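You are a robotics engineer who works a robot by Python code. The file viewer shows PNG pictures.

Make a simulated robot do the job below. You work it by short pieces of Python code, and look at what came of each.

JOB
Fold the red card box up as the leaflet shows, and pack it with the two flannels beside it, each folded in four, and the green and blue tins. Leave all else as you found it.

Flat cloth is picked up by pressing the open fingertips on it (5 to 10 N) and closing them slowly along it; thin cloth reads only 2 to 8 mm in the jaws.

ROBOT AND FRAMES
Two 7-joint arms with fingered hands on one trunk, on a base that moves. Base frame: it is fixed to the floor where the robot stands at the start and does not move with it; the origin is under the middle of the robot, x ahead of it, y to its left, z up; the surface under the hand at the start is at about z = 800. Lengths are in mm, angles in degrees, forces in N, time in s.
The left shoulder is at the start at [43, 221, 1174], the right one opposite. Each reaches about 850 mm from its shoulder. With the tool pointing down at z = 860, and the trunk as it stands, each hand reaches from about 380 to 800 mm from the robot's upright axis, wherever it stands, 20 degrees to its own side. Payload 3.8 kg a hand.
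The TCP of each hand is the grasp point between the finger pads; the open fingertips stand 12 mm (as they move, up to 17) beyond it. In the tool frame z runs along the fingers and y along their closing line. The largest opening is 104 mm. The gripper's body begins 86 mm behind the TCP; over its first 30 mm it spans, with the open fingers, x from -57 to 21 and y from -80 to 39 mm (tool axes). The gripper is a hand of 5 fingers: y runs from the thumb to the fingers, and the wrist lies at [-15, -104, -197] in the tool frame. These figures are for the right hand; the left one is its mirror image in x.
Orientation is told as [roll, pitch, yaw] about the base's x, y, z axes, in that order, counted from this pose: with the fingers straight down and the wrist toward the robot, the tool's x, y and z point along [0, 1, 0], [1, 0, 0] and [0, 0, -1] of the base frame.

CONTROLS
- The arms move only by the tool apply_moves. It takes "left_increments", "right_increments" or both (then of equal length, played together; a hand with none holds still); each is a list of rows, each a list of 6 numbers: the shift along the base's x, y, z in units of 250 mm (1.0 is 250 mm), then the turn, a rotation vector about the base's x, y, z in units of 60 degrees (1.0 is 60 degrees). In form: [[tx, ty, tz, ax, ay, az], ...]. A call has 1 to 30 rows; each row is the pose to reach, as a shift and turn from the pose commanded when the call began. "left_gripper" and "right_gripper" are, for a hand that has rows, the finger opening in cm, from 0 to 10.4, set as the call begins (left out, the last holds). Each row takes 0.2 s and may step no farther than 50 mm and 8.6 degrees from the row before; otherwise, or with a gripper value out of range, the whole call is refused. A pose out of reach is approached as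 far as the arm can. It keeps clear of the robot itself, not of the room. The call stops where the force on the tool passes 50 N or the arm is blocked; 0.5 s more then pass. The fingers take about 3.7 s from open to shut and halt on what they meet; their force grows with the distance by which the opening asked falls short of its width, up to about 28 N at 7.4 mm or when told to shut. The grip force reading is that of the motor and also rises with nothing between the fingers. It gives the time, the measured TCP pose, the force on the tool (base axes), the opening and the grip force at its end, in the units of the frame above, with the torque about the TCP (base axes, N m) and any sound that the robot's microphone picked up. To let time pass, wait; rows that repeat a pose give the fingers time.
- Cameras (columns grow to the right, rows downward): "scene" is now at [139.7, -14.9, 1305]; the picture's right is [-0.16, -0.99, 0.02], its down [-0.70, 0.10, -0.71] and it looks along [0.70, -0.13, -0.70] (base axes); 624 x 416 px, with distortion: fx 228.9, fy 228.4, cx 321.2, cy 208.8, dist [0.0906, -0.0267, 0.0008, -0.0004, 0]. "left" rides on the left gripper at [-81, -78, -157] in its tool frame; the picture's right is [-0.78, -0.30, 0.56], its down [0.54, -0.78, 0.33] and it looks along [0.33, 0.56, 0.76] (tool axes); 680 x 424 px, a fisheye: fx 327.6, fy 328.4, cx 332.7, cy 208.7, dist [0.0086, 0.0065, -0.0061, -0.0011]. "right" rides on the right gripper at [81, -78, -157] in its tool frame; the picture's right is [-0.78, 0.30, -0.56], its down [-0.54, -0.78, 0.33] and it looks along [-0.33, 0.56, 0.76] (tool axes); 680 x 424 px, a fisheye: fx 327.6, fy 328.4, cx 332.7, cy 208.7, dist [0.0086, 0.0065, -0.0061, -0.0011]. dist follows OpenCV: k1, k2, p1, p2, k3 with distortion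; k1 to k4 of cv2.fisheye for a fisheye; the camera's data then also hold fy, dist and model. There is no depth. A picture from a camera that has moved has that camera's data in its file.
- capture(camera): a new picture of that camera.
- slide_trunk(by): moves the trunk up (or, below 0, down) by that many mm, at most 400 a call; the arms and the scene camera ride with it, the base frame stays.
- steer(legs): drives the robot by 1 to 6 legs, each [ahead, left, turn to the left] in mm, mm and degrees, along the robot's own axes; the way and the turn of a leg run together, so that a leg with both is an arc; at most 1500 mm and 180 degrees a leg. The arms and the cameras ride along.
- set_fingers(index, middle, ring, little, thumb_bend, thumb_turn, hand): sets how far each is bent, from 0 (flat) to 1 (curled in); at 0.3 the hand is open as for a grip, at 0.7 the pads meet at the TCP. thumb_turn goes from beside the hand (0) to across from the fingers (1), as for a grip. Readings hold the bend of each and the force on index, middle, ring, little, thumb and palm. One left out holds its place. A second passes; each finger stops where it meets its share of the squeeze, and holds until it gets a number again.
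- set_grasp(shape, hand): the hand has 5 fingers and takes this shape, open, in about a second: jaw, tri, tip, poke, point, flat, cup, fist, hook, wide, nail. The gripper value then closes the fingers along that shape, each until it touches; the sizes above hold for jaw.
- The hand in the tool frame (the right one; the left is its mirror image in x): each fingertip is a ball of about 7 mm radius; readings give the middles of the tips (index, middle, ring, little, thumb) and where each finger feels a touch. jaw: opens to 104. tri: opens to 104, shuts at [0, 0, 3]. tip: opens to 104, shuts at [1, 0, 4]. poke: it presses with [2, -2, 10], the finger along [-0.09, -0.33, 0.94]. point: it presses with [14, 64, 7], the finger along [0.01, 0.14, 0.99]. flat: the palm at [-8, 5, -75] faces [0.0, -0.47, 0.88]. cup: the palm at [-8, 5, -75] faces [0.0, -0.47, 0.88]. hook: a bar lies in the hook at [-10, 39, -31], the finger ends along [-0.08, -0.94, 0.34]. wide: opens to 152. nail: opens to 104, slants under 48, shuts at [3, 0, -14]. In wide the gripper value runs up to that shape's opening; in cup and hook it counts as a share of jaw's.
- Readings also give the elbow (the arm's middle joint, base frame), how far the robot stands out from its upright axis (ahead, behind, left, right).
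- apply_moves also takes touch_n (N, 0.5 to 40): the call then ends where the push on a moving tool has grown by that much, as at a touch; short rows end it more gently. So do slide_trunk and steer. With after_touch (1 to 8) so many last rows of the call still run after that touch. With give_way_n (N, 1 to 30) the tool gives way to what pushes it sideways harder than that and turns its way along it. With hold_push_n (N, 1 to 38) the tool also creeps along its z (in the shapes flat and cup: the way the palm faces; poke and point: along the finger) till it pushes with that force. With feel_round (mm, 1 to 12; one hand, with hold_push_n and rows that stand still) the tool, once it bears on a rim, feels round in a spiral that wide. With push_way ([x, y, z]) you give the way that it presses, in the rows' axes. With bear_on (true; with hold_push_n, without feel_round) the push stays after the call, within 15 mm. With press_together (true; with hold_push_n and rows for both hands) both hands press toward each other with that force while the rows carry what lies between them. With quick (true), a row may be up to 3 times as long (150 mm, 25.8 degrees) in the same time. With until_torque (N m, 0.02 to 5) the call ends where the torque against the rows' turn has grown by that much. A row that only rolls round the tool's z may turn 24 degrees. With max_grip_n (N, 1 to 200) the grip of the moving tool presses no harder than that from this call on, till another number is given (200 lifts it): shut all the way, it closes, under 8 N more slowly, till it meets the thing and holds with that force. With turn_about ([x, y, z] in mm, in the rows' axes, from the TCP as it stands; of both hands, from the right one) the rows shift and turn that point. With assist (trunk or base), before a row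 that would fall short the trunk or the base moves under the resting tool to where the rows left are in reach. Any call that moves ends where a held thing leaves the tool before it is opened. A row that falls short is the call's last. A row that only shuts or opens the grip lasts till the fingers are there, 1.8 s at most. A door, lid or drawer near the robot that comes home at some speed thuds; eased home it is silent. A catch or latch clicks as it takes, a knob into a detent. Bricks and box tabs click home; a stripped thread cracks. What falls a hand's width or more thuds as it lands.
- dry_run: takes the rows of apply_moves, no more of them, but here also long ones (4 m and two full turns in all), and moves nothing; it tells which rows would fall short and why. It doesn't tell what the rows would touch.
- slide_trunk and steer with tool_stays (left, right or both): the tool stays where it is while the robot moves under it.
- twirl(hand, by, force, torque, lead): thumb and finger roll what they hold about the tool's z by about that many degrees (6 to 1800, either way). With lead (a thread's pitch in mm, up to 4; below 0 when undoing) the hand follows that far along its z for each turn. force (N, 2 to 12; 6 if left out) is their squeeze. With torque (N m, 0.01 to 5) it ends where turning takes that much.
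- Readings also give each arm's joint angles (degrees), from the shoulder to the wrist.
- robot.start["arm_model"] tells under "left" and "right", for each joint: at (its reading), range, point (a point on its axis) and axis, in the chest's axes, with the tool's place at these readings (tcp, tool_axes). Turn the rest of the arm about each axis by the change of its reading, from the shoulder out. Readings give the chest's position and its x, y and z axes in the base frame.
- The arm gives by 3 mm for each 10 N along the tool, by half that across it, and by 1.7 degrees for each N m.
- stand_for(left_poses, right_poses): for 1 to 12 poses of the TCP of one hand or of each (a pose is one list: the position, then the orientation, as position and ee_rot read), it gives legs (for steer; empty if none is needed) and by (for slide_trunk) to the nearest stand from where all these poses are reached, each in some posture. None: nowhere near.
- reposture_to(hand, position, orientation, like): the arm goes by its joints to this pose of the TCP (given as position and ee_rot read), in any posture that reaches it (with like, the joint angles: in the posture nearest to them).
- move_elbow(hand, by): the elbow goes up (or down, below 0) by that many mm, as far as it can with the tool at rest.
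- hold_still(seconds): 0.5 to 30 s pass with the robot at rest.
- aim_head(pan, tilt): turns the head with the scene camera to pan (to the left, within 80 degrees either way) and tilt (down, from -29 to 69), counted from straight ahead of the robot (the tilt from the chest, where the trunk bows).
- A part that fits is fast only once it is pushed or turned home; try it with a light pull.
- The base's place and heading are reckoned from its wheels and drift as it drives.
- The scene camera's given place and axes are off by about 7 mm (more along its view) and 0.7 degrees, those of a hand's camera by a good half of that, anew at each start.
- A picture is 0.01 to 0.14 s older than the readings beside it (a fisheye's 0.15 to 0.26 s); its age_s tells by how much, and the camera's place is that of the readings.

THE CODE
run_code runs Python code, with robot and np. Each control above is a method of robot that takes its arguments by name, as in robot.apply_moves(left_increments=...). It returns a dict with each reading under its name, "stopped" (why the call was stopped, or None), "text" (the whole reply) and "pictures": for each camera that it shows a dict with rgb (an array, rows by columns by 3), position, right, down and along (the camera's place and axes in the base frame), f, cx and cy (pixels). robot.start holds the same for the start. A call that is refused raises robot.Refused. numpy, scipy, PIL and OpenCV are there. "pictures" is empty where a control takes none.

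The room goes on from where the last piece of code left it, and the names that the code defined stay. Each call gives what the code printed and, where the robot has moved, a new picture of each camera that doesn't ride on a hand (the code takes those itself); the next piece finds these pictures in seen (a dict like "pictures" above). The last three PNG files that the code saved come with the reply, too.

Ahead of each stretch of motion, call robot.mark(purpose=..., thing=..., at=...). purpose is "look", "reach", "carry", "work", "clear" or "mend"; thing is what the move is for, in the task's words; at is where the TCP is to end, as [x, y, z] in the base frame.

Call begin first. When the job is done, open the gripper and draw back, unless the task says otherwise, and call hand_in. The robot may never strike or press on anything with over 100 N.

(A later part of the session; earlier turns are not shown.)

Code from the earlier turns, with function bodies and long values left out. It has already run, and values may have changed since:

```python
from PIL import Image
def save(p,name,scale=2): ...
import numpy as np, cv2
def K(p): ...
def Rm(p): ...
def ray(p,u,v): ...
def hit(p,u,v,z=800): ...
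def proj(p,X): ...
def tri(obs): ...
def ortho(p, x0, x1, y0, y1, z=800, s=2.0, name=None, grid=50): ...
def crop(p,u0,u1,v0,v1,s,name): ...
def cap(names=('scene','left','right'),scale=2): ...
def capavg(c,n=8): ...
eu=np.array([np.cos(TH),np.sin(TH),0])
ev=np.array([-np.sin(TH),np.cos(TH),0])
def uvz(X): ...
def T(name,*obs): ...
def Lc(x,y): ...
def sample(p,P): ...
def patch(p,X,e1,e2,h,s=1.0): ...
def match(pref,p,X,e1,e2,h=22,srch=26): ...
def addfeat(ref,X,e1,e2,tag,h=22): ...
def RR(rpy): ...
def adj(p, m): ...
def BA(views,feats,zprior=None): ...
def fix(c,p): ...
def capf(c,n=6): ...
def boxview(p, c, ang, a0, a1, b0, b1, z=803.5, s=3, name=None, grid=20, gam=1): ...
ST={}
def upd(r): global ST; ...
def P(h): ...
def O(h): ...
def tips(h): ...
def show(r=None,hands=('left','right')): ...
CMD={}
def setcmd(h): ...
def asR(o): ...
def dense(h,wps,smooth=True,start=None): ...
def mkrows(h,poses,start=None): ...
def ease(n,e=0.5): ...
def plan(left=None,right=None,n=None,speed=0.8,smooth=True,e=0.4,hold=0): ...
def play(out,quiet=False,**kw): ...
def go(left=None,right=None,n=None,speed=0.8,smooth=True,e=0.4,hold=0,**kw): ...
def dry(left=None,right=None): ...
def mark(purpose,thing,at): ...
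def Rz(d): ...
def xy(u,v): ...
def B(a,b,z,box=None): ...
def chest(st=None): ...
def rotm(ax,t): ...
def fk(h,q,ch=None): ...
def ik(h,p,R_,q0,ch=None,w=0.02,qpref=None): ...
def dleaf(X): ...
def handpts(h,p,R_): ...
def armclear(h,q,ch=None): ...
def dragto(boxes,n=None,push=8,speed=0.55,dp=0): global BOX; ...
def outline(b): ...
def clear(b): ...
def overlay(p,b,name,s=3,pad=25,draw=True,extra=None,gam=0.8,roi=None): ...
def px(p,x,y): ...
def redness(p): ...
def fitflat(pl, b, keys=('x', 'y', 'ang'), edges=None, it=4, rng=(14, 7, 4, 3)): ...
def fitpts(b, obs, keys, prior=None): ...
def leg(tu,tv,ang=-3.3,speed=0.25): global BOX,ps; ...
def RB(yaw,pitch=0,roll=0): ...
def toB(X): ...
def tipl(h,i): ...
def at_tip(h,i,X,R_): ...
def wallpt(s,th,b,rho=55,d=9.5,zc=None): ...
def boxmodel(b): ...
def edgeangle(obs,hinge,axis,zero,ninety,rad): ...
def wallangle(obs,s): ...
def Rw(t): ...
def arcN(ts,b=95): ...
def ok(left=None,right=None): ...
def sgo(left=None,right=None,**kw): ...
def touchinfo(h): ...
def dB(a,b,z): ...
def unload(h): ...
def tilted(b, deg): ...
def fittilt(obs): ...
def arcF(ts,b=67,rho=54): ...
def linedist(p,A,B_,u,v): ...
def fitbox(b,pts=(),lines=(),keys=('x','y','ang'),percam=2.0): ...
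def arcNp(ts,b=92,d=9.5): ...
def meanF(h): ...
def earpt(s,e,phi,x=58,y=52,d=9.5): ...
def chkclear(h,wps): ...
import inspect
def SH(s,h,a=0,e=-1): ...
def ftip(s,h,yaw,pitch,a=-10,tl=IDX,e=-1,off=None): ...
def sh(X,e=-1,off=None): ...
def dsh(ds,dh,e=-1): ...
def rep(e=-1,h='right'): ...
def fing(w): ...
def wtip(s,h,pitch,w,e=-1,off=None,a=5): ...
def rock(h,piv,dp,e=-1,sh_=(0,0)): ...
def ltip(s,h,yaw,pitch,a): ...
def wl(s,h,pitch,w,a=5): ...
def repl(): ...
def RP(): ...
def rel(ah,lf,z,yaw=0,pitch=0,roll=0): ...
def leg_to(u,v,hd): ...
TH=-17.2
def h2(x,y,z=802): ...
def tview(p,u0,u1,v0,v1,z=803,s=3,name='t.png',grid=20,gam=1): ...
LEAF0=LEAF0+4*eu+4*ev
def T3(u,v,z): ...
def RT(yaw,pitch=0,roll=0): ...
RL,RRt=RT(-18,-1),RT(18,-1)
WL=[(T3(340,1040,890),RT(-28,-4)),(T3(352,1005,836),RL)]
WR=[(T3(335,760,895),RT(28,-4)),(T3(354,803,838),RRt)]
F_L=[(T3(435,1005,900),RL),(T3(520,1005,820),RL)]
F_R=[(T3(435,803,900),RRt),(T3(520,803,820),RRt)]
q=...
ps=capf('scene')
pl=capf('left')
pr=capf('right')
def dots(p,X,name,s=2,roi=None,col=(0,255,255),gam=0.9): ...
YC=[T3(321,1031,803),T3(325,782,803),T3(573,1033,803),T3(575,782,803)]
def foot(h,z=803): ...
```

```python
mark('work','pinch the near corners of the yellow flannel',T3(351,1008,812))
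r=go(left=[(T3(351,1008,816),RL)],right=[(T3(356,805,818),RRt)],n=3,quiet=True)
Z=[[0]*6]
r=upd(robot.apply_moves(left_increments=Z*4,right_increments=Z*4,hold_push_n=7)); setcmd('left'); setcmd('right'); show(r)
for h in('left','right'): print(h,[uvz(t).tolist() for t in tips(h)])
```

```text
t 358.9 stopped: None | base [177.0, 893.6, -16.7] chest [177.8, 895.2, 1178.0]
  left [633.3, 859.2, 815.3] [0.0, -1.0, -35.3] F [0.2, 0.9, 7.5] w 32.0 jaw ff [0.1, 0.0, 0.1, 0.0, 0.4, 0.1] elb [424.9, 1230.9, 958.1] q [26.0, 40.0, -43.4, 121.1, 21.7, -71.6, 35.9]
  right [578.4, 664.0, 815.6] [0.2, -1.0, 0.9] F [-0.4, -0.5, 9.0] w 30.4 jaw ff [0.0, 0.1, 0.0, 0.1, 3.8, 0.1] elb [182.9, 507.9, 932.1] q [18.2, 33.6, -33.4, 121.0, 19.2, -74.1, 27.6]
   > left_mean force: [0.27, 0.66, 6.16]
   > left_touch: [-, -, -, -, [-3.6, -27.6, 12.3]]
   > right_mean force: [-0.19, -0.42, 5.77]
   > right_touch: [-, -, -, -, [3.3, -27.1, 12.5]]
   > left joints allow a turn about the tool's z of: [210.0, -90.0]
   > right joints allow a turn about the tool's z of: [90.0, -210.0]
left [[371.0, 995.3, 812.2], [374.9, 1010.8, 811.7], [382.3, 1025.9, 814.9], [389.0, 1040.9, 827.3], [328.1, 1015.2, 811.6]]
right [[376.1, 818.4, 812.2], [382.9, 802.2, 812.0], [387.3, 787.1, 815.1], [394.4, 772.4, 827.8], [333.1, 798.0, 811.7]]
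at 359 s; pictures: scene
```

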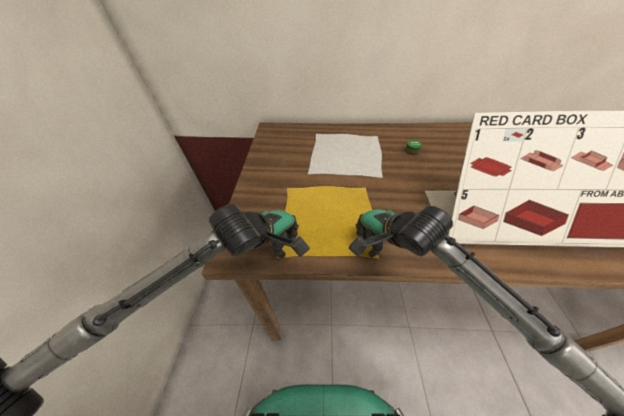

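```python
r=upd(robot.apply_moves(left_increments=Z*8,right_increments=Z*8,hold_push_n=7,left_gripper=0,right_gripper=0)); setcmd('left'); setcmd('right'); show(r)
for h in('left','right'): print(h,[uvz(t).tolist() for t in tips(h)],ST[h+'_grasp_force'])
ps=capf('scene'); pl=capf('left'); pr=capf('right')
dots(pl,YC,'l.png'); dots(pr,YC,'r.png'); dots(ps,YC,'s.png',s=6,roi=(240,420,165,285))
```

```text
t 362.4 stopped: None | base [177.0, 893.6, -16.7] chest [178.1, 895.2, 1178.0]
  left [633.1, 859.1, 815.5] [-0.1, -1.2, -35.3] F [-0.2, 1.5, 7.8] w 0.0 jaw ff [0.1, 0.1, 0.0, 0.1, 0.0, 0.0] elb [424.8, 1232.1, 958.0] q [25.9, 40.0, -43.3, 121.3, 21.6, -71.5, 36.0]
  right [578.0, 664.2, 814.5] [0.2, -1.5, 0.9] F [0.4, 0.5, 6.8] w 0.0 jaw ff [0.1, 0.0, 0.1, 0.0, 0.0, 0.0] elb [181.0, 508.0, 931.9] q [17.7, 33.8, -33.4, 121.2, 18.8, -73.4, 27.8]
   > left_mean force: [-0.1, 1.05, 6.59]
   > right_mean force: [-0.1, 0.36, 6.24]
   > left joints allow a turn about the tool's z of: [210.0, -90.0]
   > right joints allow a turn about the tool's z of: [90.0, -210.0]
left [[352.1, 1000.3, 810.6], [353.4, 1018.4, 813.4], [359.1, 1034.0, 815.6], [366.1, 1048.5, 827.3], [341.6, 1009.9, 812.2]] 27.6
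right [[356.1, 812.6, 811.2], [358.2, 795.6, 812.2], [363.8, 779.8, 814.5], [371.0, 765.0, 826.6], [356.3, 805.0, 811.6]] 28.4
at 363 s; pictures: scene, l.png, r.png, s.png
```

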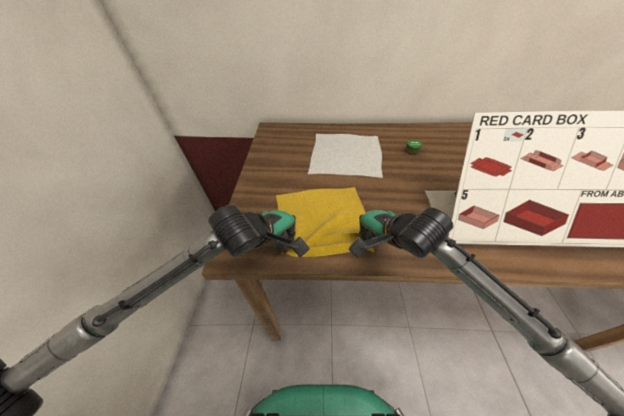

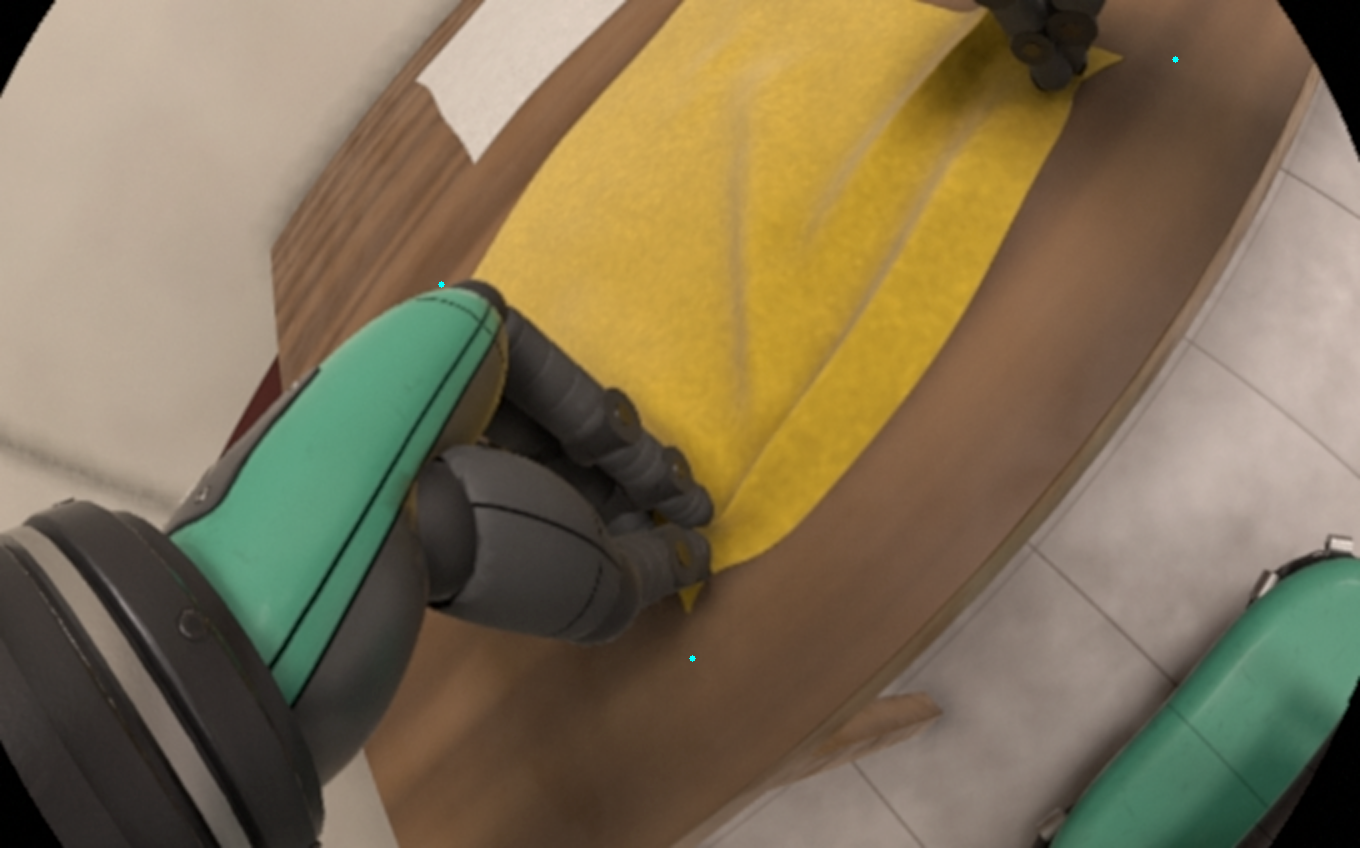

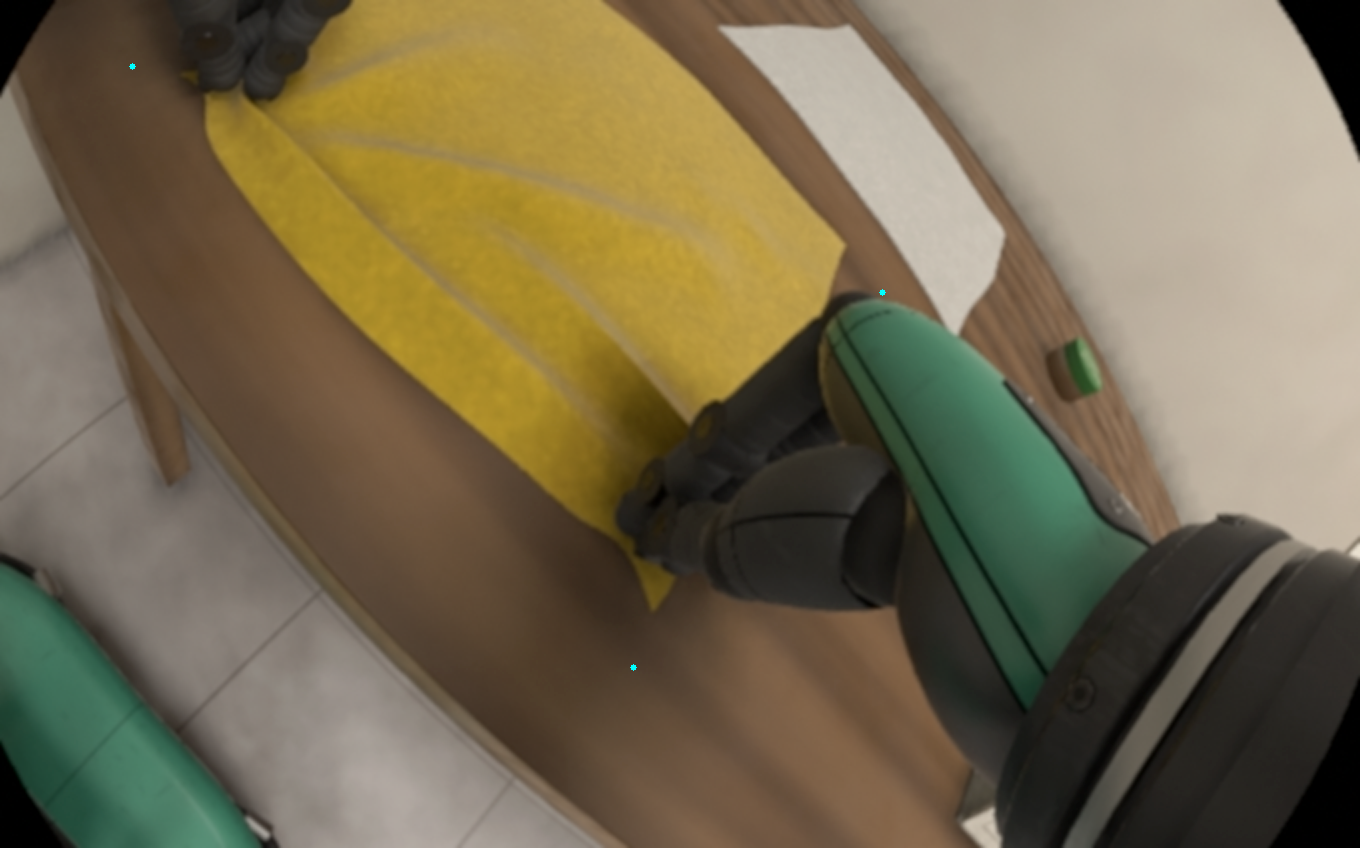

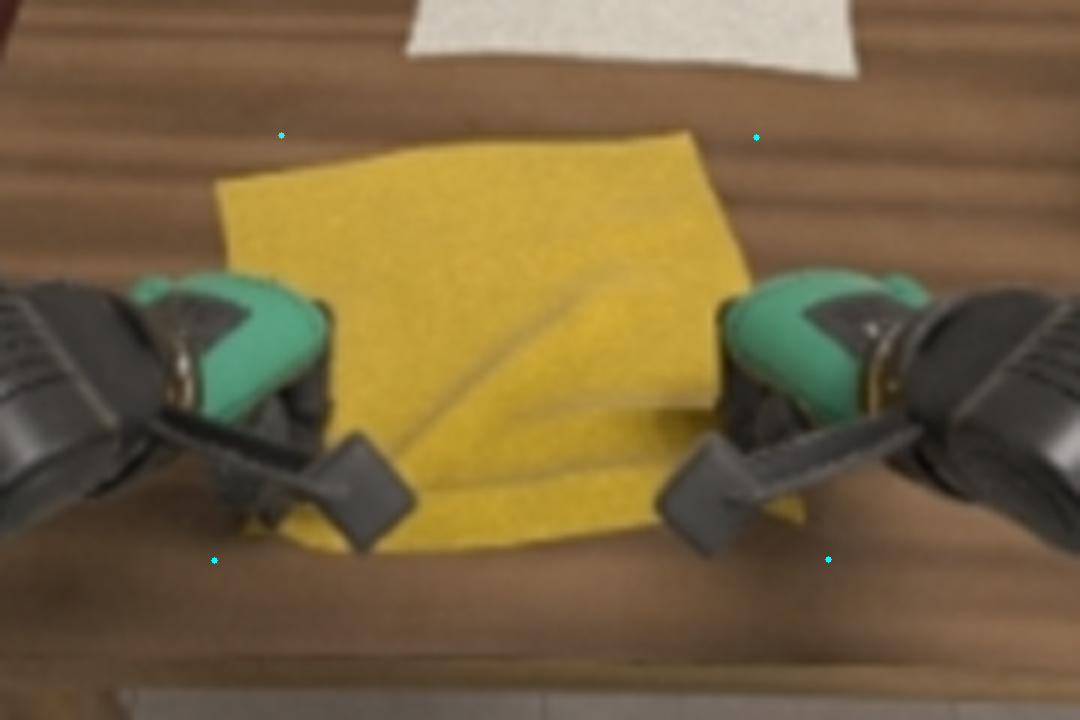

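```python
import inspect
ps=capf('scene',3); pl=capf('left',2); pr=capf('right',2)
from PIL import Image
Image.fromarray(ps['rgb']).resize((1248,832),Image.LANCZOS).save('s.png')
Image.fromarray(pl['rgb']).resize((1360,848),Image.LANCZOS).save('l.png')
Image.fromarray(pr['rgb']).resize((1360,848),Image.LANCZOS).save('r.png')
```

```text
at 363 s; pictures: s.png, l.png, r.png
```

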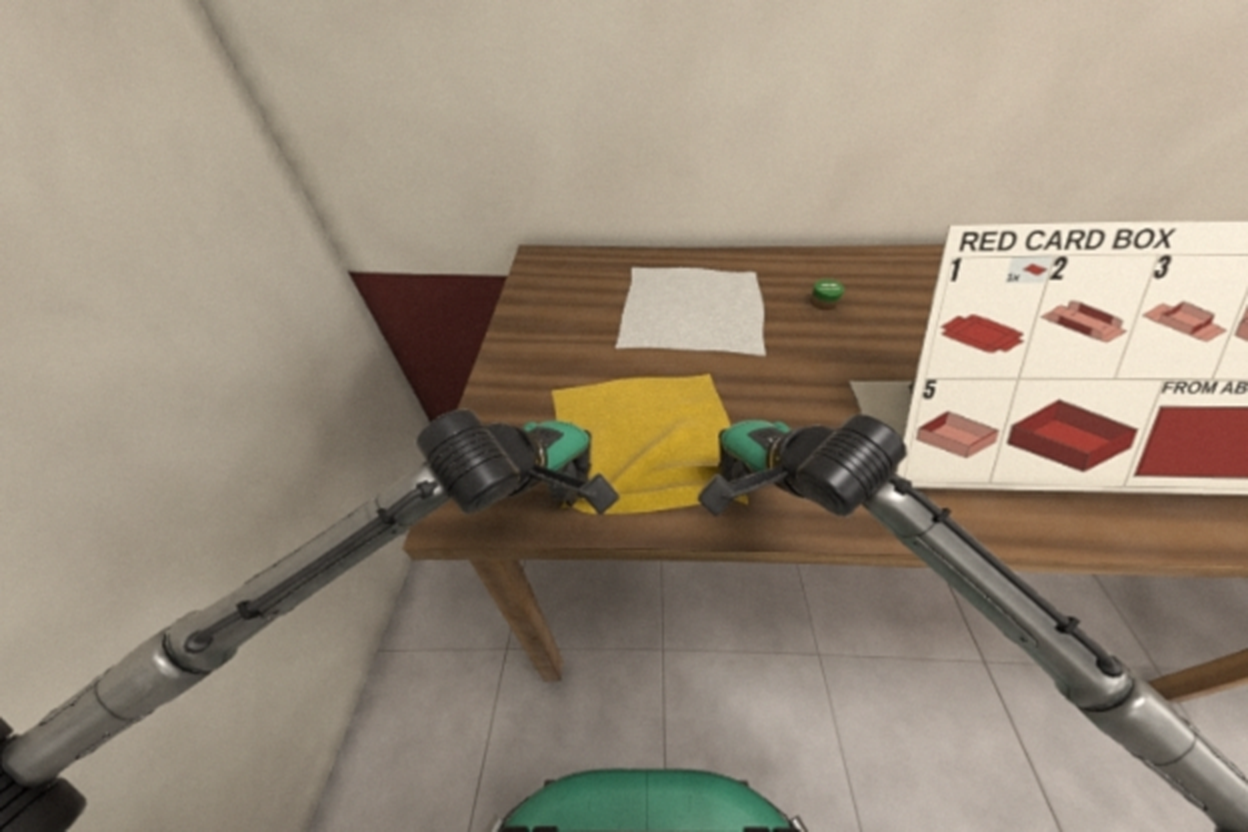

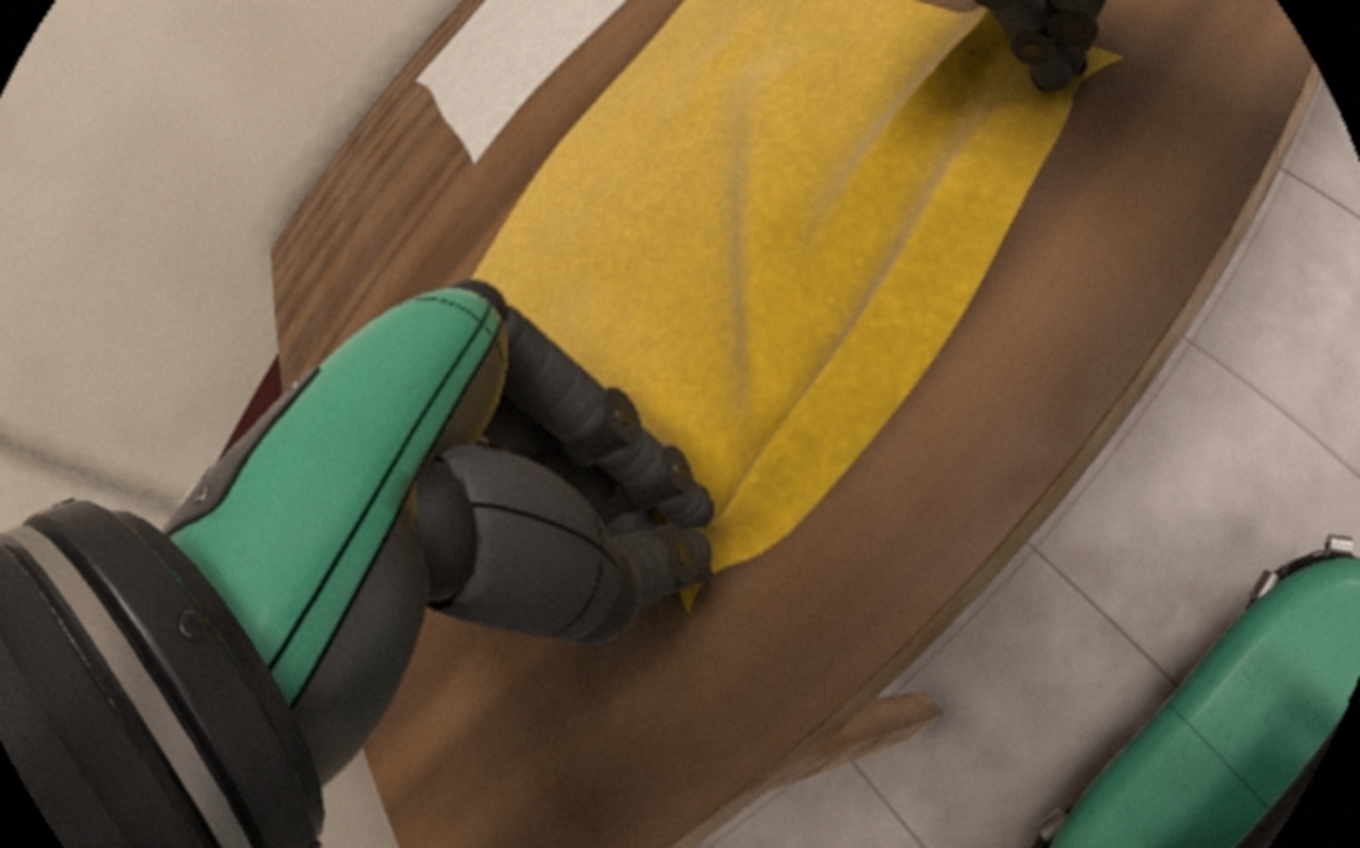

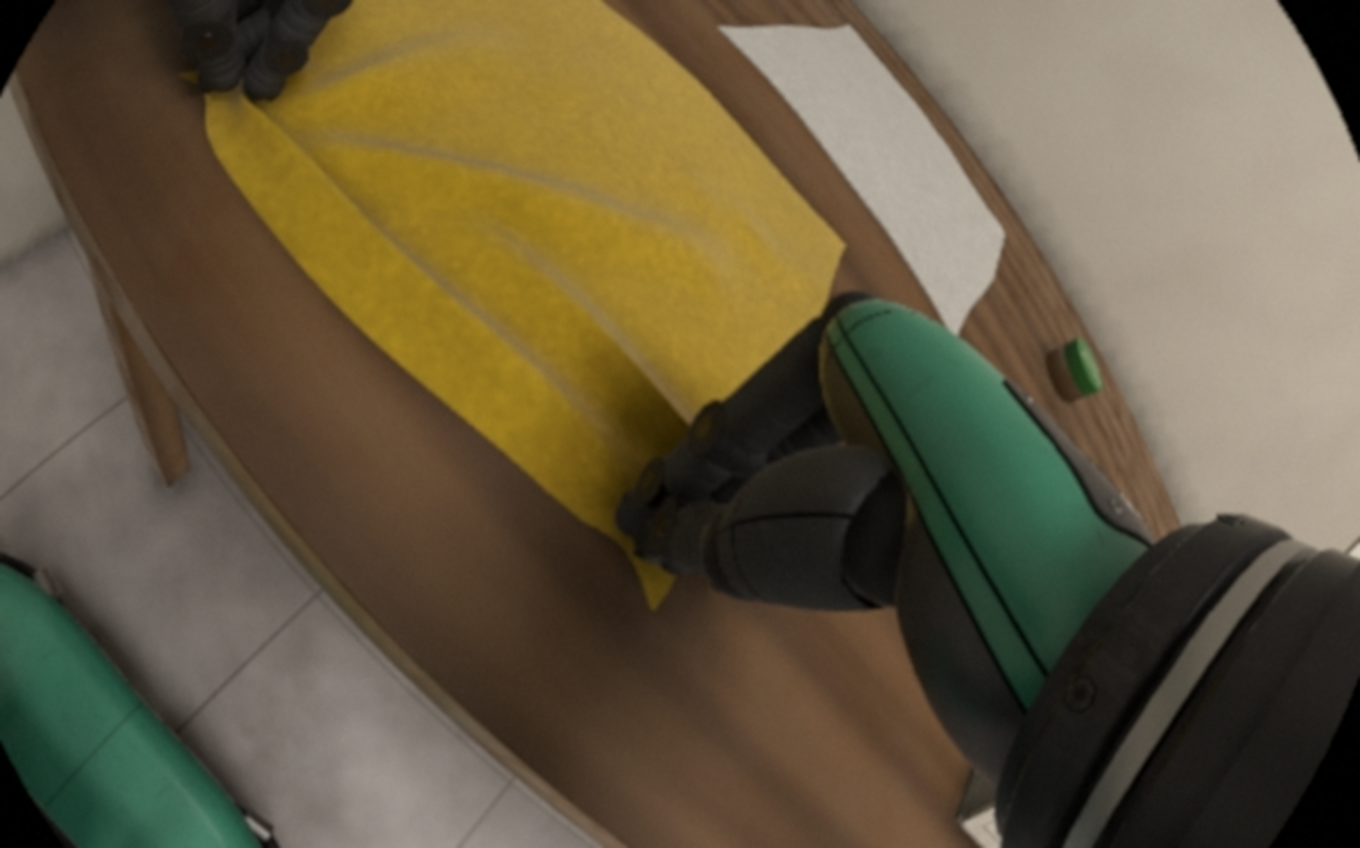

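```python
show()
tview(ps,280,660,700,1120,z=805,s=2.5,name='t.png',grid=20)
print(uvz(P('left')),uvz(P('right')),uvz(CMD['left'][0]),uvz(CMD['right'][0]))
for q in [(276,195),(355,187)]: print(uvz(hit(ps,*q,805)))
```

```text
t 362.4 stopped: None | base [177.0, 893.6, -16.7] chest [178.1, 895.2, 1178.0]
  left [633.1, 859.1, 815.5] [-0.1, -1.2, -35.3] F [-0.2, 1.5, 7.8] w 0.0 jaw ff [0.1, 0.1, 0.0, 0.1, 0.0, 0.0] elb [424.8, 1232.1, 958.0] q [25.9, 40.0, -43.3, 121.3, 21.6, -71.5, 36.0]
  right [578.0, 664.2, 814.5] [0.2, -1.5, 0.9] F [0.4, 0.5, 6.8] w 0.0 jaw ff [0.1, 0.0, 0.1, 0.0, 0.0, 0.0] elb [181.0, 508.0, 931.9] q [17.7, 33.8, -33.4, 121.2, 18.8, -73.4, 27.8]
   > left_mean force: [-0.1, 1.05, 6.59]
   > right_mean force: [-0.1, 0.36, 6.24]
   > left joints allow a turn about the tool's z of: [210.0, -90.0]
   > right joints allow a turn about the tool's z of: [90.0, -210.0]
[ 350.7 1007.9  815.5] [355.7 805.4 814.5] [ 350.7 1007.9  815.5] [355.7 805.4 814.5]
[ 535.7 1060.7  805. ]
[574.9 816.1 805. ]
at 363 s; pictures: t.png
```

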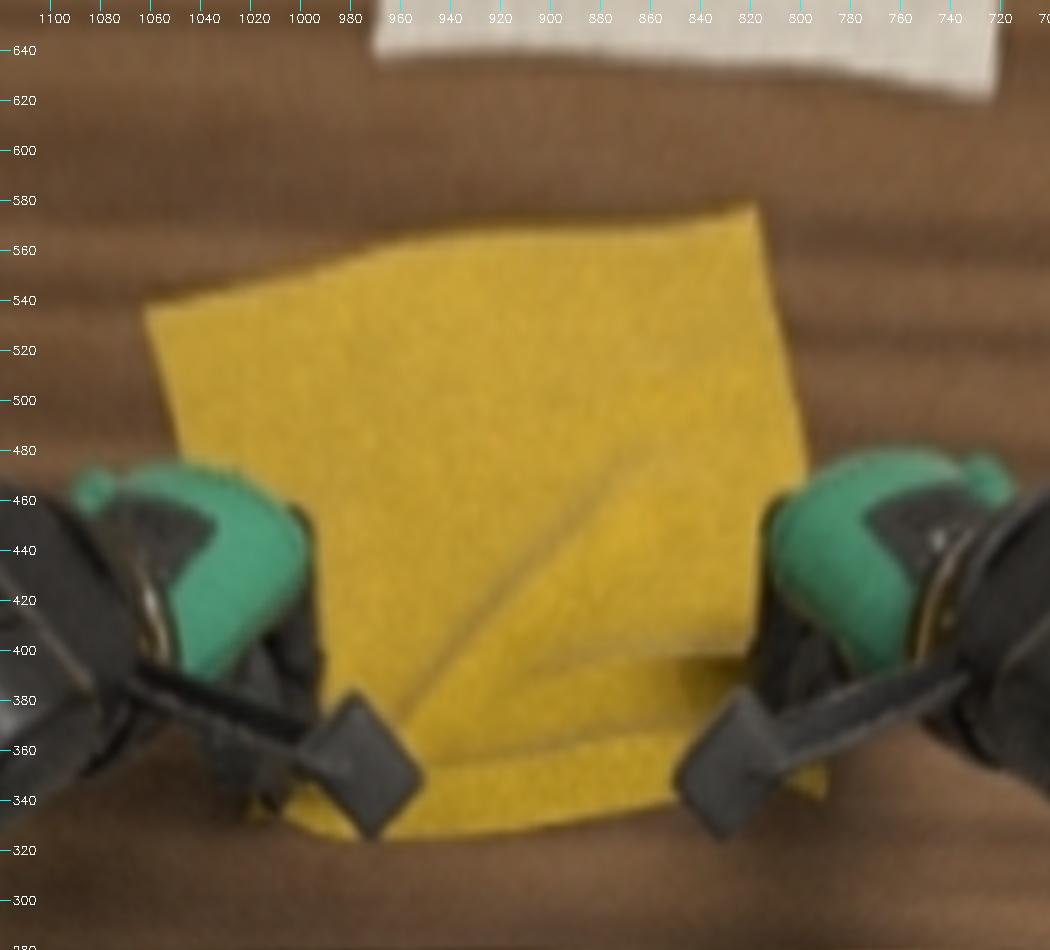

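```python
unload('left');unload('right')
wl=[(T3(352,1008,830),RL),(T3(364,1010,855),RL)]
wr=[(T3(358,805,830),RRt),(T3(374,808,855),RRt)]
mark('work','yellow flannel: first fold',wl[-1][0])
r=sgo(left=wl,right=wr,n=6)
ps=capf('scene',3); pl=capf('left',2); pr=capf('right',2)
tview(ps,280,660,700,1120,z=805,s=2.5,name='t.png',grid=20)
Image.fromarray(pl['rgb']).resize((1360,848),Image.LANCZOS).save('l.png')
Image.fromarray(pr['rgb']).resize((1360,848),Image.LANCZOS).save('r.png')
```

```text
t 364.9 stopped: None | base [177.0, 893.6, -16.7] chest [179.5, 894.7, 1177.9]
  left [646.7, 857.3, 854.4] [-0.1, -0.9, -35.2] F [0.4, 0.3, -0.1] w 0.0 jaw ff [0.1, 0.0, 0.1, 0.0, 0.0, 0.0] elb [441.9, 1224.0, 965.0] q [30.4, 39.3, -40.9, 122.4, 26.4, -77.0, 34.4]
  right [596.4, 660.8, 854.0] [0.1, -0.4, 0.5] F [0.3, -0.3, -0.3] w 0.0 jaw ff [0.0, 0.0, 0.1, 0.1, 0.0, 0.0] elb [213.0, 508.9, 936.1] q [24.4, 31.4, -32.3, 120.7, 22.5, -80.9, 26.6]
   > left joints allow a turn about the tool's z of: [210.0, -60.0]
   > right joints allow a turn about the tool's z of: [80.0, -210.0]
at 365 s; pictures: scene, t.png, l.png, r.png
```

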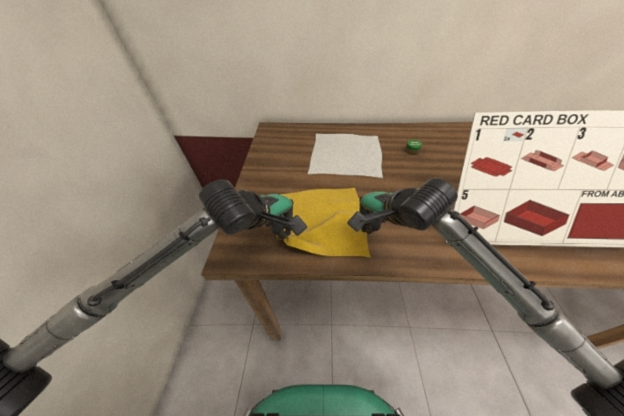

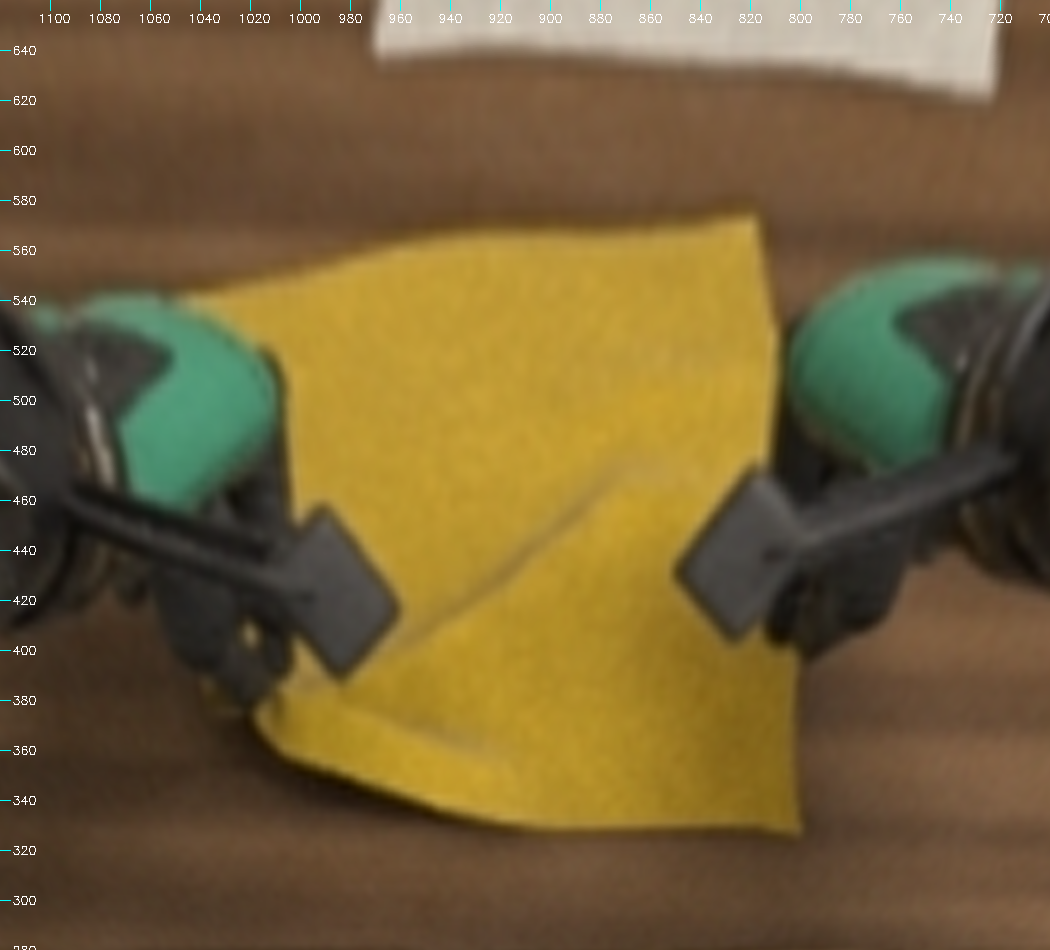

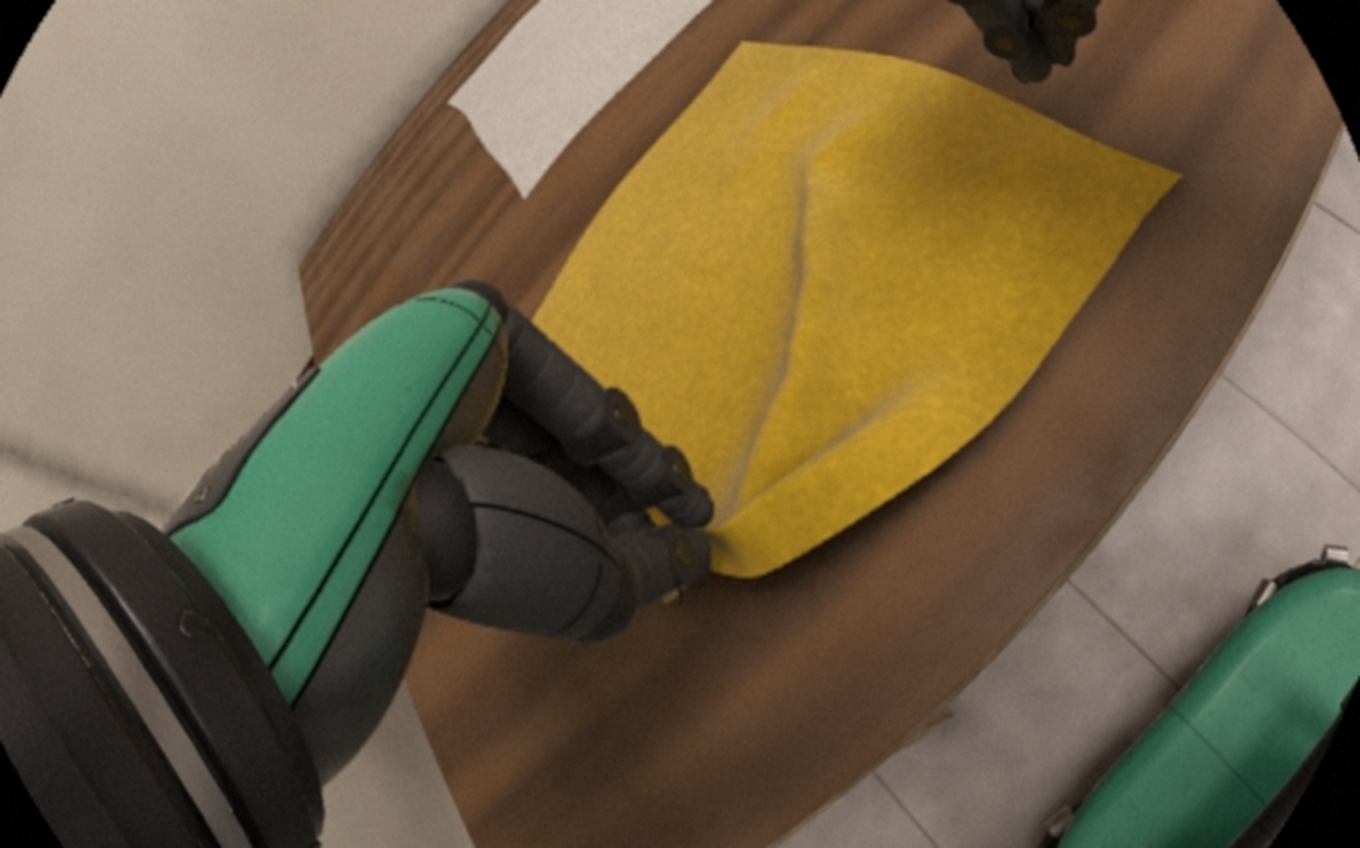

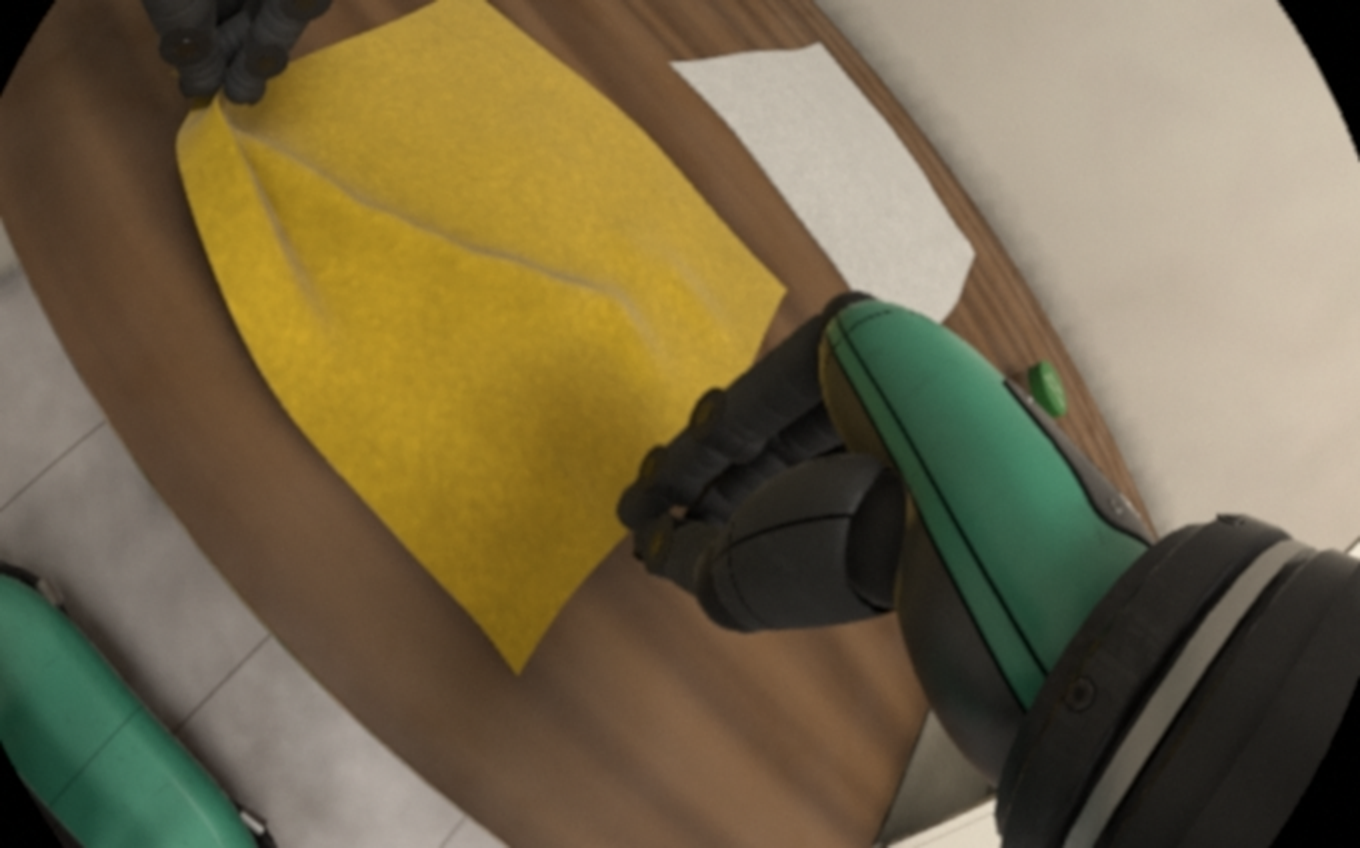

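```python
RRt=RT(18,1.5)
wr=[(T3(362,822,838),RRt),(T3(360,823,822),RRt)]
mark('mend','yellow flannel: near right corner',T3(360,823,815))
r=sgo(right=wr,n=6,right_gripper=3.4,hold=1,quiet=True)
def tq(h): 
    return np.array(ST[h+'_contact_torque']) if h+'_contact_torque' in ST else None
print([k for k in ST if k.startswith('right_')])
print(ST['text'])
```

```text
['right_position', 'right_ee_rot', 'right_contact_force', 'right_moment', 'right_grip_width', 'right_grasp_force', 'right_shape', 'right_bend', 'right_finger forces', 'right_fingertips', 'right_joint angles', 'right_elbow']
clock: 366.6
left_position: [646.7, 857.4, 854.2]
left_ee_rot: [-0.1, -1.0, -35.2]
left_contact_force: [0.3, 0.2, -0.1]
left_moment: [-0.04, 0.03, -0.01]
left_grip_width: 0.0
left_grasp_force: 28.8
left_shape: jaw
left_bend: [0.69, 0.72, 0.72, 0.72, 0.7, 1.0]
left_finger forces: [0.0, 0.0, 0.0, 0.0, 0.0, 0.0]
left_fingertips: [[-6.8, 3.6, 5.0], [10.8, -0.8, 2.1], [27.4, -0.2, -0.2], [43.3, 2.2, -11.8], [-0.9, -9.4, 3.1]]
left_joint angles: [30.3, 39.3, -40.9, 122.4, 26.4, -76.9, 34.4]
left_elbow: [441.9, 1224.0, 965.0]
right_position: [587.8, 678.9, 820.5]
right_ee_rot: [-0.1, 1.9, 0.5]
right_contact_force: [0.3, -0.5, 0.1]
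right_moment: [0.05, 0.05, 0.04]
right_grip_width: 33.1
right_grasp_force: 0.0
right_shape: jaw
right_bend: [0.57, 0.57, 0.57, 0.57, 0.58, 1.0]
right_finger forces: [0.0, 0.0, 0.0, 0.1, 0.1, 0.0]
right_fingertips: [[5.9, 23.5, 3.5], [-10.9, 23.9, 4.0], [-28.2, 24.8, -0.4], [-41.7, 27.2, -12.4], [0.3, -25.1, 3.6]]
right_joint angles: [22.6, 29.6, -35.7, 118.5, 19.0, -79.7, 28.0]
right_elbow: [208.0, 520.1, 928.1]
right joints allow a turn about the tool's z of: [80.0, -210.0]
trunk travel left (down, up): [-250.0, 206.0]
robot x, y, heading: [177.0, 893.6, -16.7]
stands out: [520.0, 370.0, 460.0, 420.0]
chest position: [179.4, 894.7, 1177.9]
chest axes: [[0.9517, -0.2854, -0.113], [0.2873, 0.9579, 0.0], [0.1083, -0.0325, 0.9936]]
head pan, tilt: [0.0, 42.0]
at 367 s; pictures: scene
```

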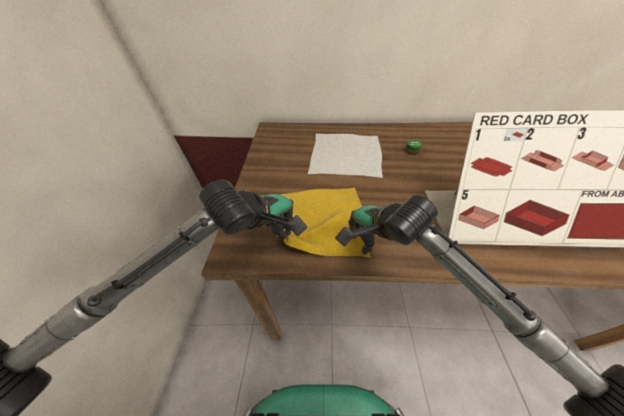

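```python
def FM(h): return np.array(ST[h+'_contact_force'],float),np.array(ST[h+'_moment'],float)
def cop(h,F0,M0):
    F,M=FM(h); F=O(h).T@(F-F0); M=O(h).T@(M-M0)*1000
    z=11.
    # M = r x F with r=(x,y,z)
    y=(M[0]+z*F[1])/F[2]; x=(z*F[0]-M[1])/F[2]
    return np.round(F,1),round(x,1),round(y,1)
F0r,M0r=FM('right')
r=upd(robot.apply_moves(right_increments=Z*4,hold_push_n=7)); setcmd('right'); show(r,('right',))
print(cop('right',F0r,M0r),ST['right_fingertips'],ST['right_moment'])
pl=capf('left',2); pr=capf('right',2)
crop(pl,420,640,0,160,5,'l.png') if False else None
dots(pl,[], 'l.png',s=5,roi=(420,640,0,160)); dots(pr,[],'r.png',s=4,roi=(220,480,170,360))
```

```text
t 370.1 stopped: None | base [177.0, 893.6, -16.7] chest [179.0, 895.0, 1178.0]
  right [588.5, 679.8, 815.0] [0.0, 1.3, 0.5] F [0.5, 0.1, 6.7] w 33.8 jaw ff [3.1, 0.0, 0.0, 0.1, 0.0, 0.0] elb [204.9, 521.1, 926.8] q [21.9, 29.7, -35.9, 118.1, 18.2, -78.2, 28.1]
   > left_mean force: [0.38, 0.21, -0.12]
   > right_mean force: [0.53, -0.64, 3.43]
   > right_touch: [[9.1, 24.4, 12.1], -, -, -, -]
   > right joints allow a turn about the tool's z of: [80.0, -210.0]
(array([ 0.6,  0.1, -6.6]), np.float64(1.8), np.float64(21.1)) [[5.5, 23.2, 3.9], [-10.9, 23.9, 4.0], [-28.2, 24.8, -0.4], [-41.7, 27.2, -12.4], [0.3, -25.1, 3.6]] [0.07, -0.09, 0.05]
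at 370 s; pictures: scene, l.png, r.png
```

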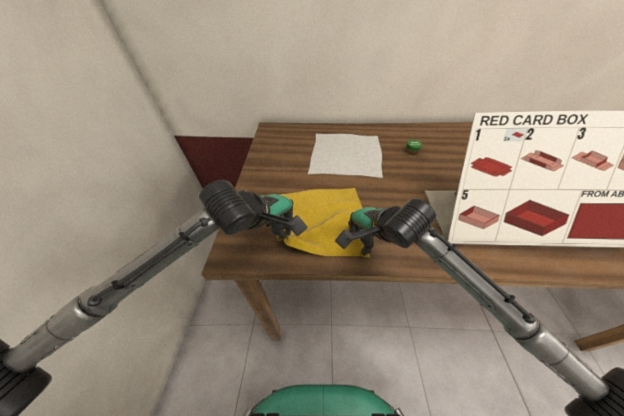

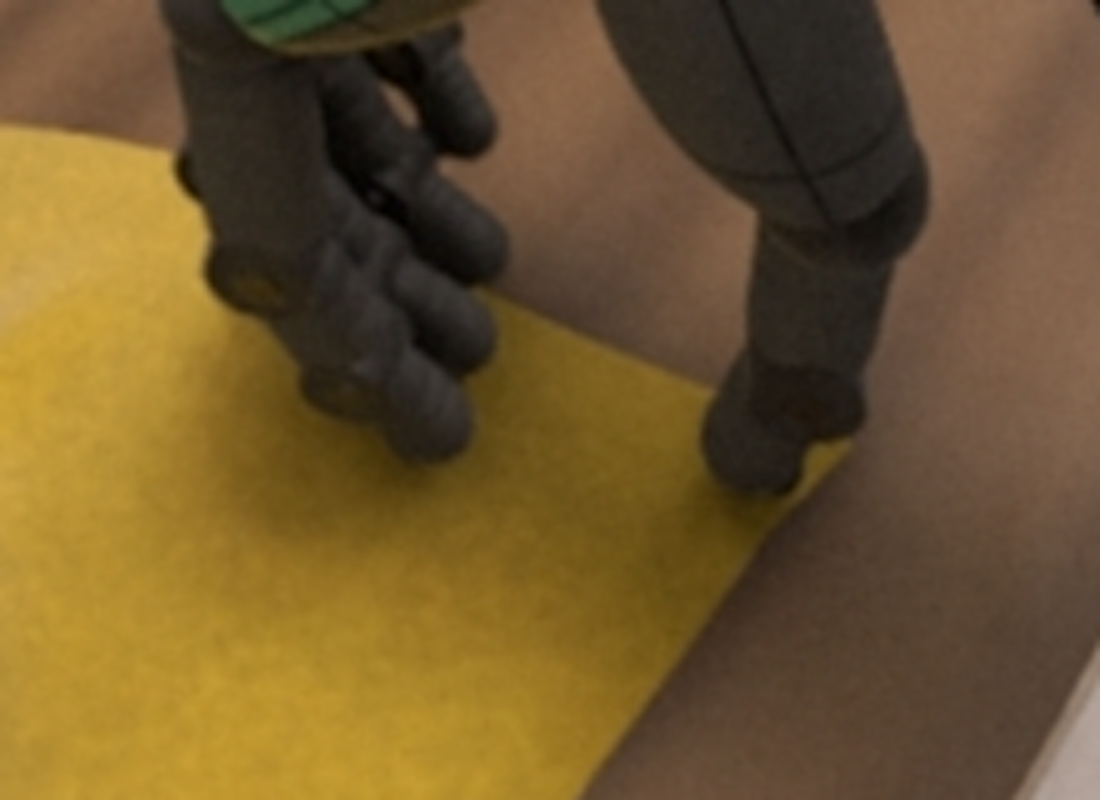

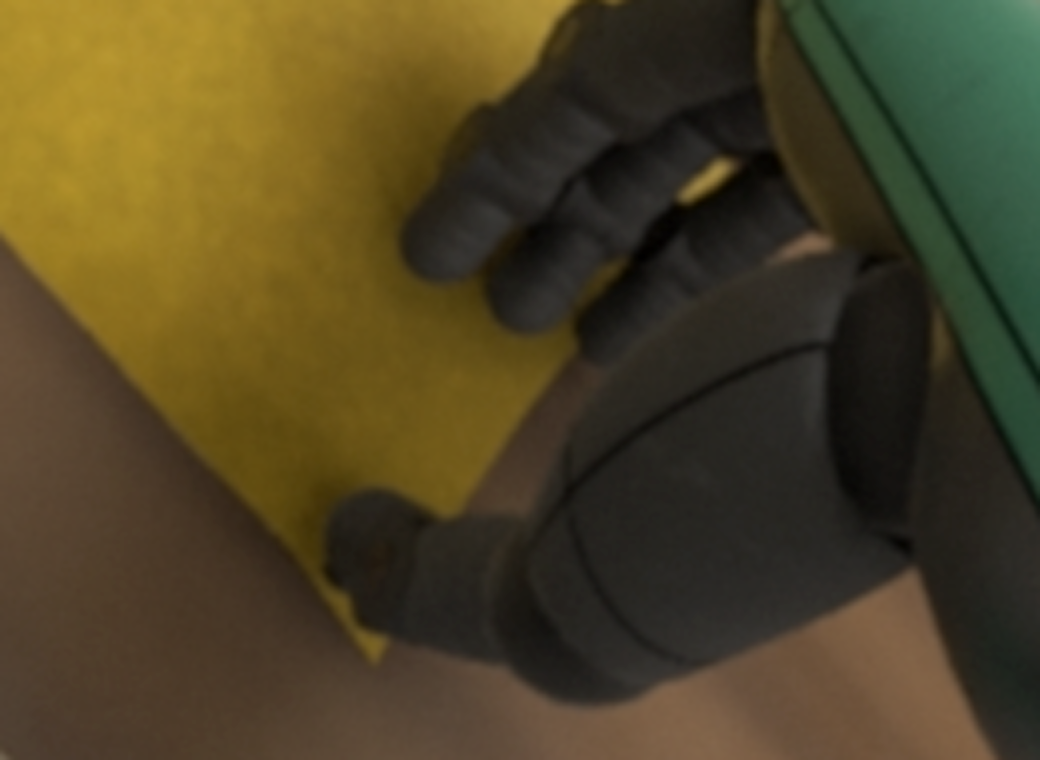

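```python
mark('mend','yellow flannel: near right corner',P('right'))
a=-1.1/60
r=upd(robot.apply_moves(right_increments=[[0,0,0,0,a/2,0]]+[[0,0,0,0,a,0]]*3,hold_push_n=8)); setcmd('right'); show(r,('right',))
print(cop('right',F0r,M0r),ST['right_fingertips'],ST['right_moment'])
```

```text
t 371.2 stopped: None | base [177.0, 893.6, -16.7] chest [178.6, 895.1, 1178.0]
  right [587.8, 679.4, 814.8] [-0.3, 0.5, 0.5] F [-0.2, -0.1, 8.1] w 32.9 jaw ff [2.6, 0.1, 0.0, 0.1, 0.0, 0.0] elb [202.0, 520.1, 927.0] q [21.3, 30.1, -36.0, 118.6, 17.4, -77.3, 28.3]
   > left_mean force: [0.36, 0.2, -0.13]
   > right_mean force: [-0.11, -0.46, 8.4]
   > right_touch: [[9.9, 24.7, 11.4], -, -, -, -]
   > right joints allow a turn about the tool's z of: [80.0, -210.0]
(array([ 0.4, -0.6, -8. ]), np.float64(3.2), np.float64(8.3)) [[6.0, 24.8, 4.7], [-10.9, 23.9, 4.0], [-28.2, 24.8, -0.4], [-41.7, 27.2, -12.4], [0.3, -25.1, 3.6]] [0.08, -0.01, 0.02]
at 371 s; pictures: scene
```

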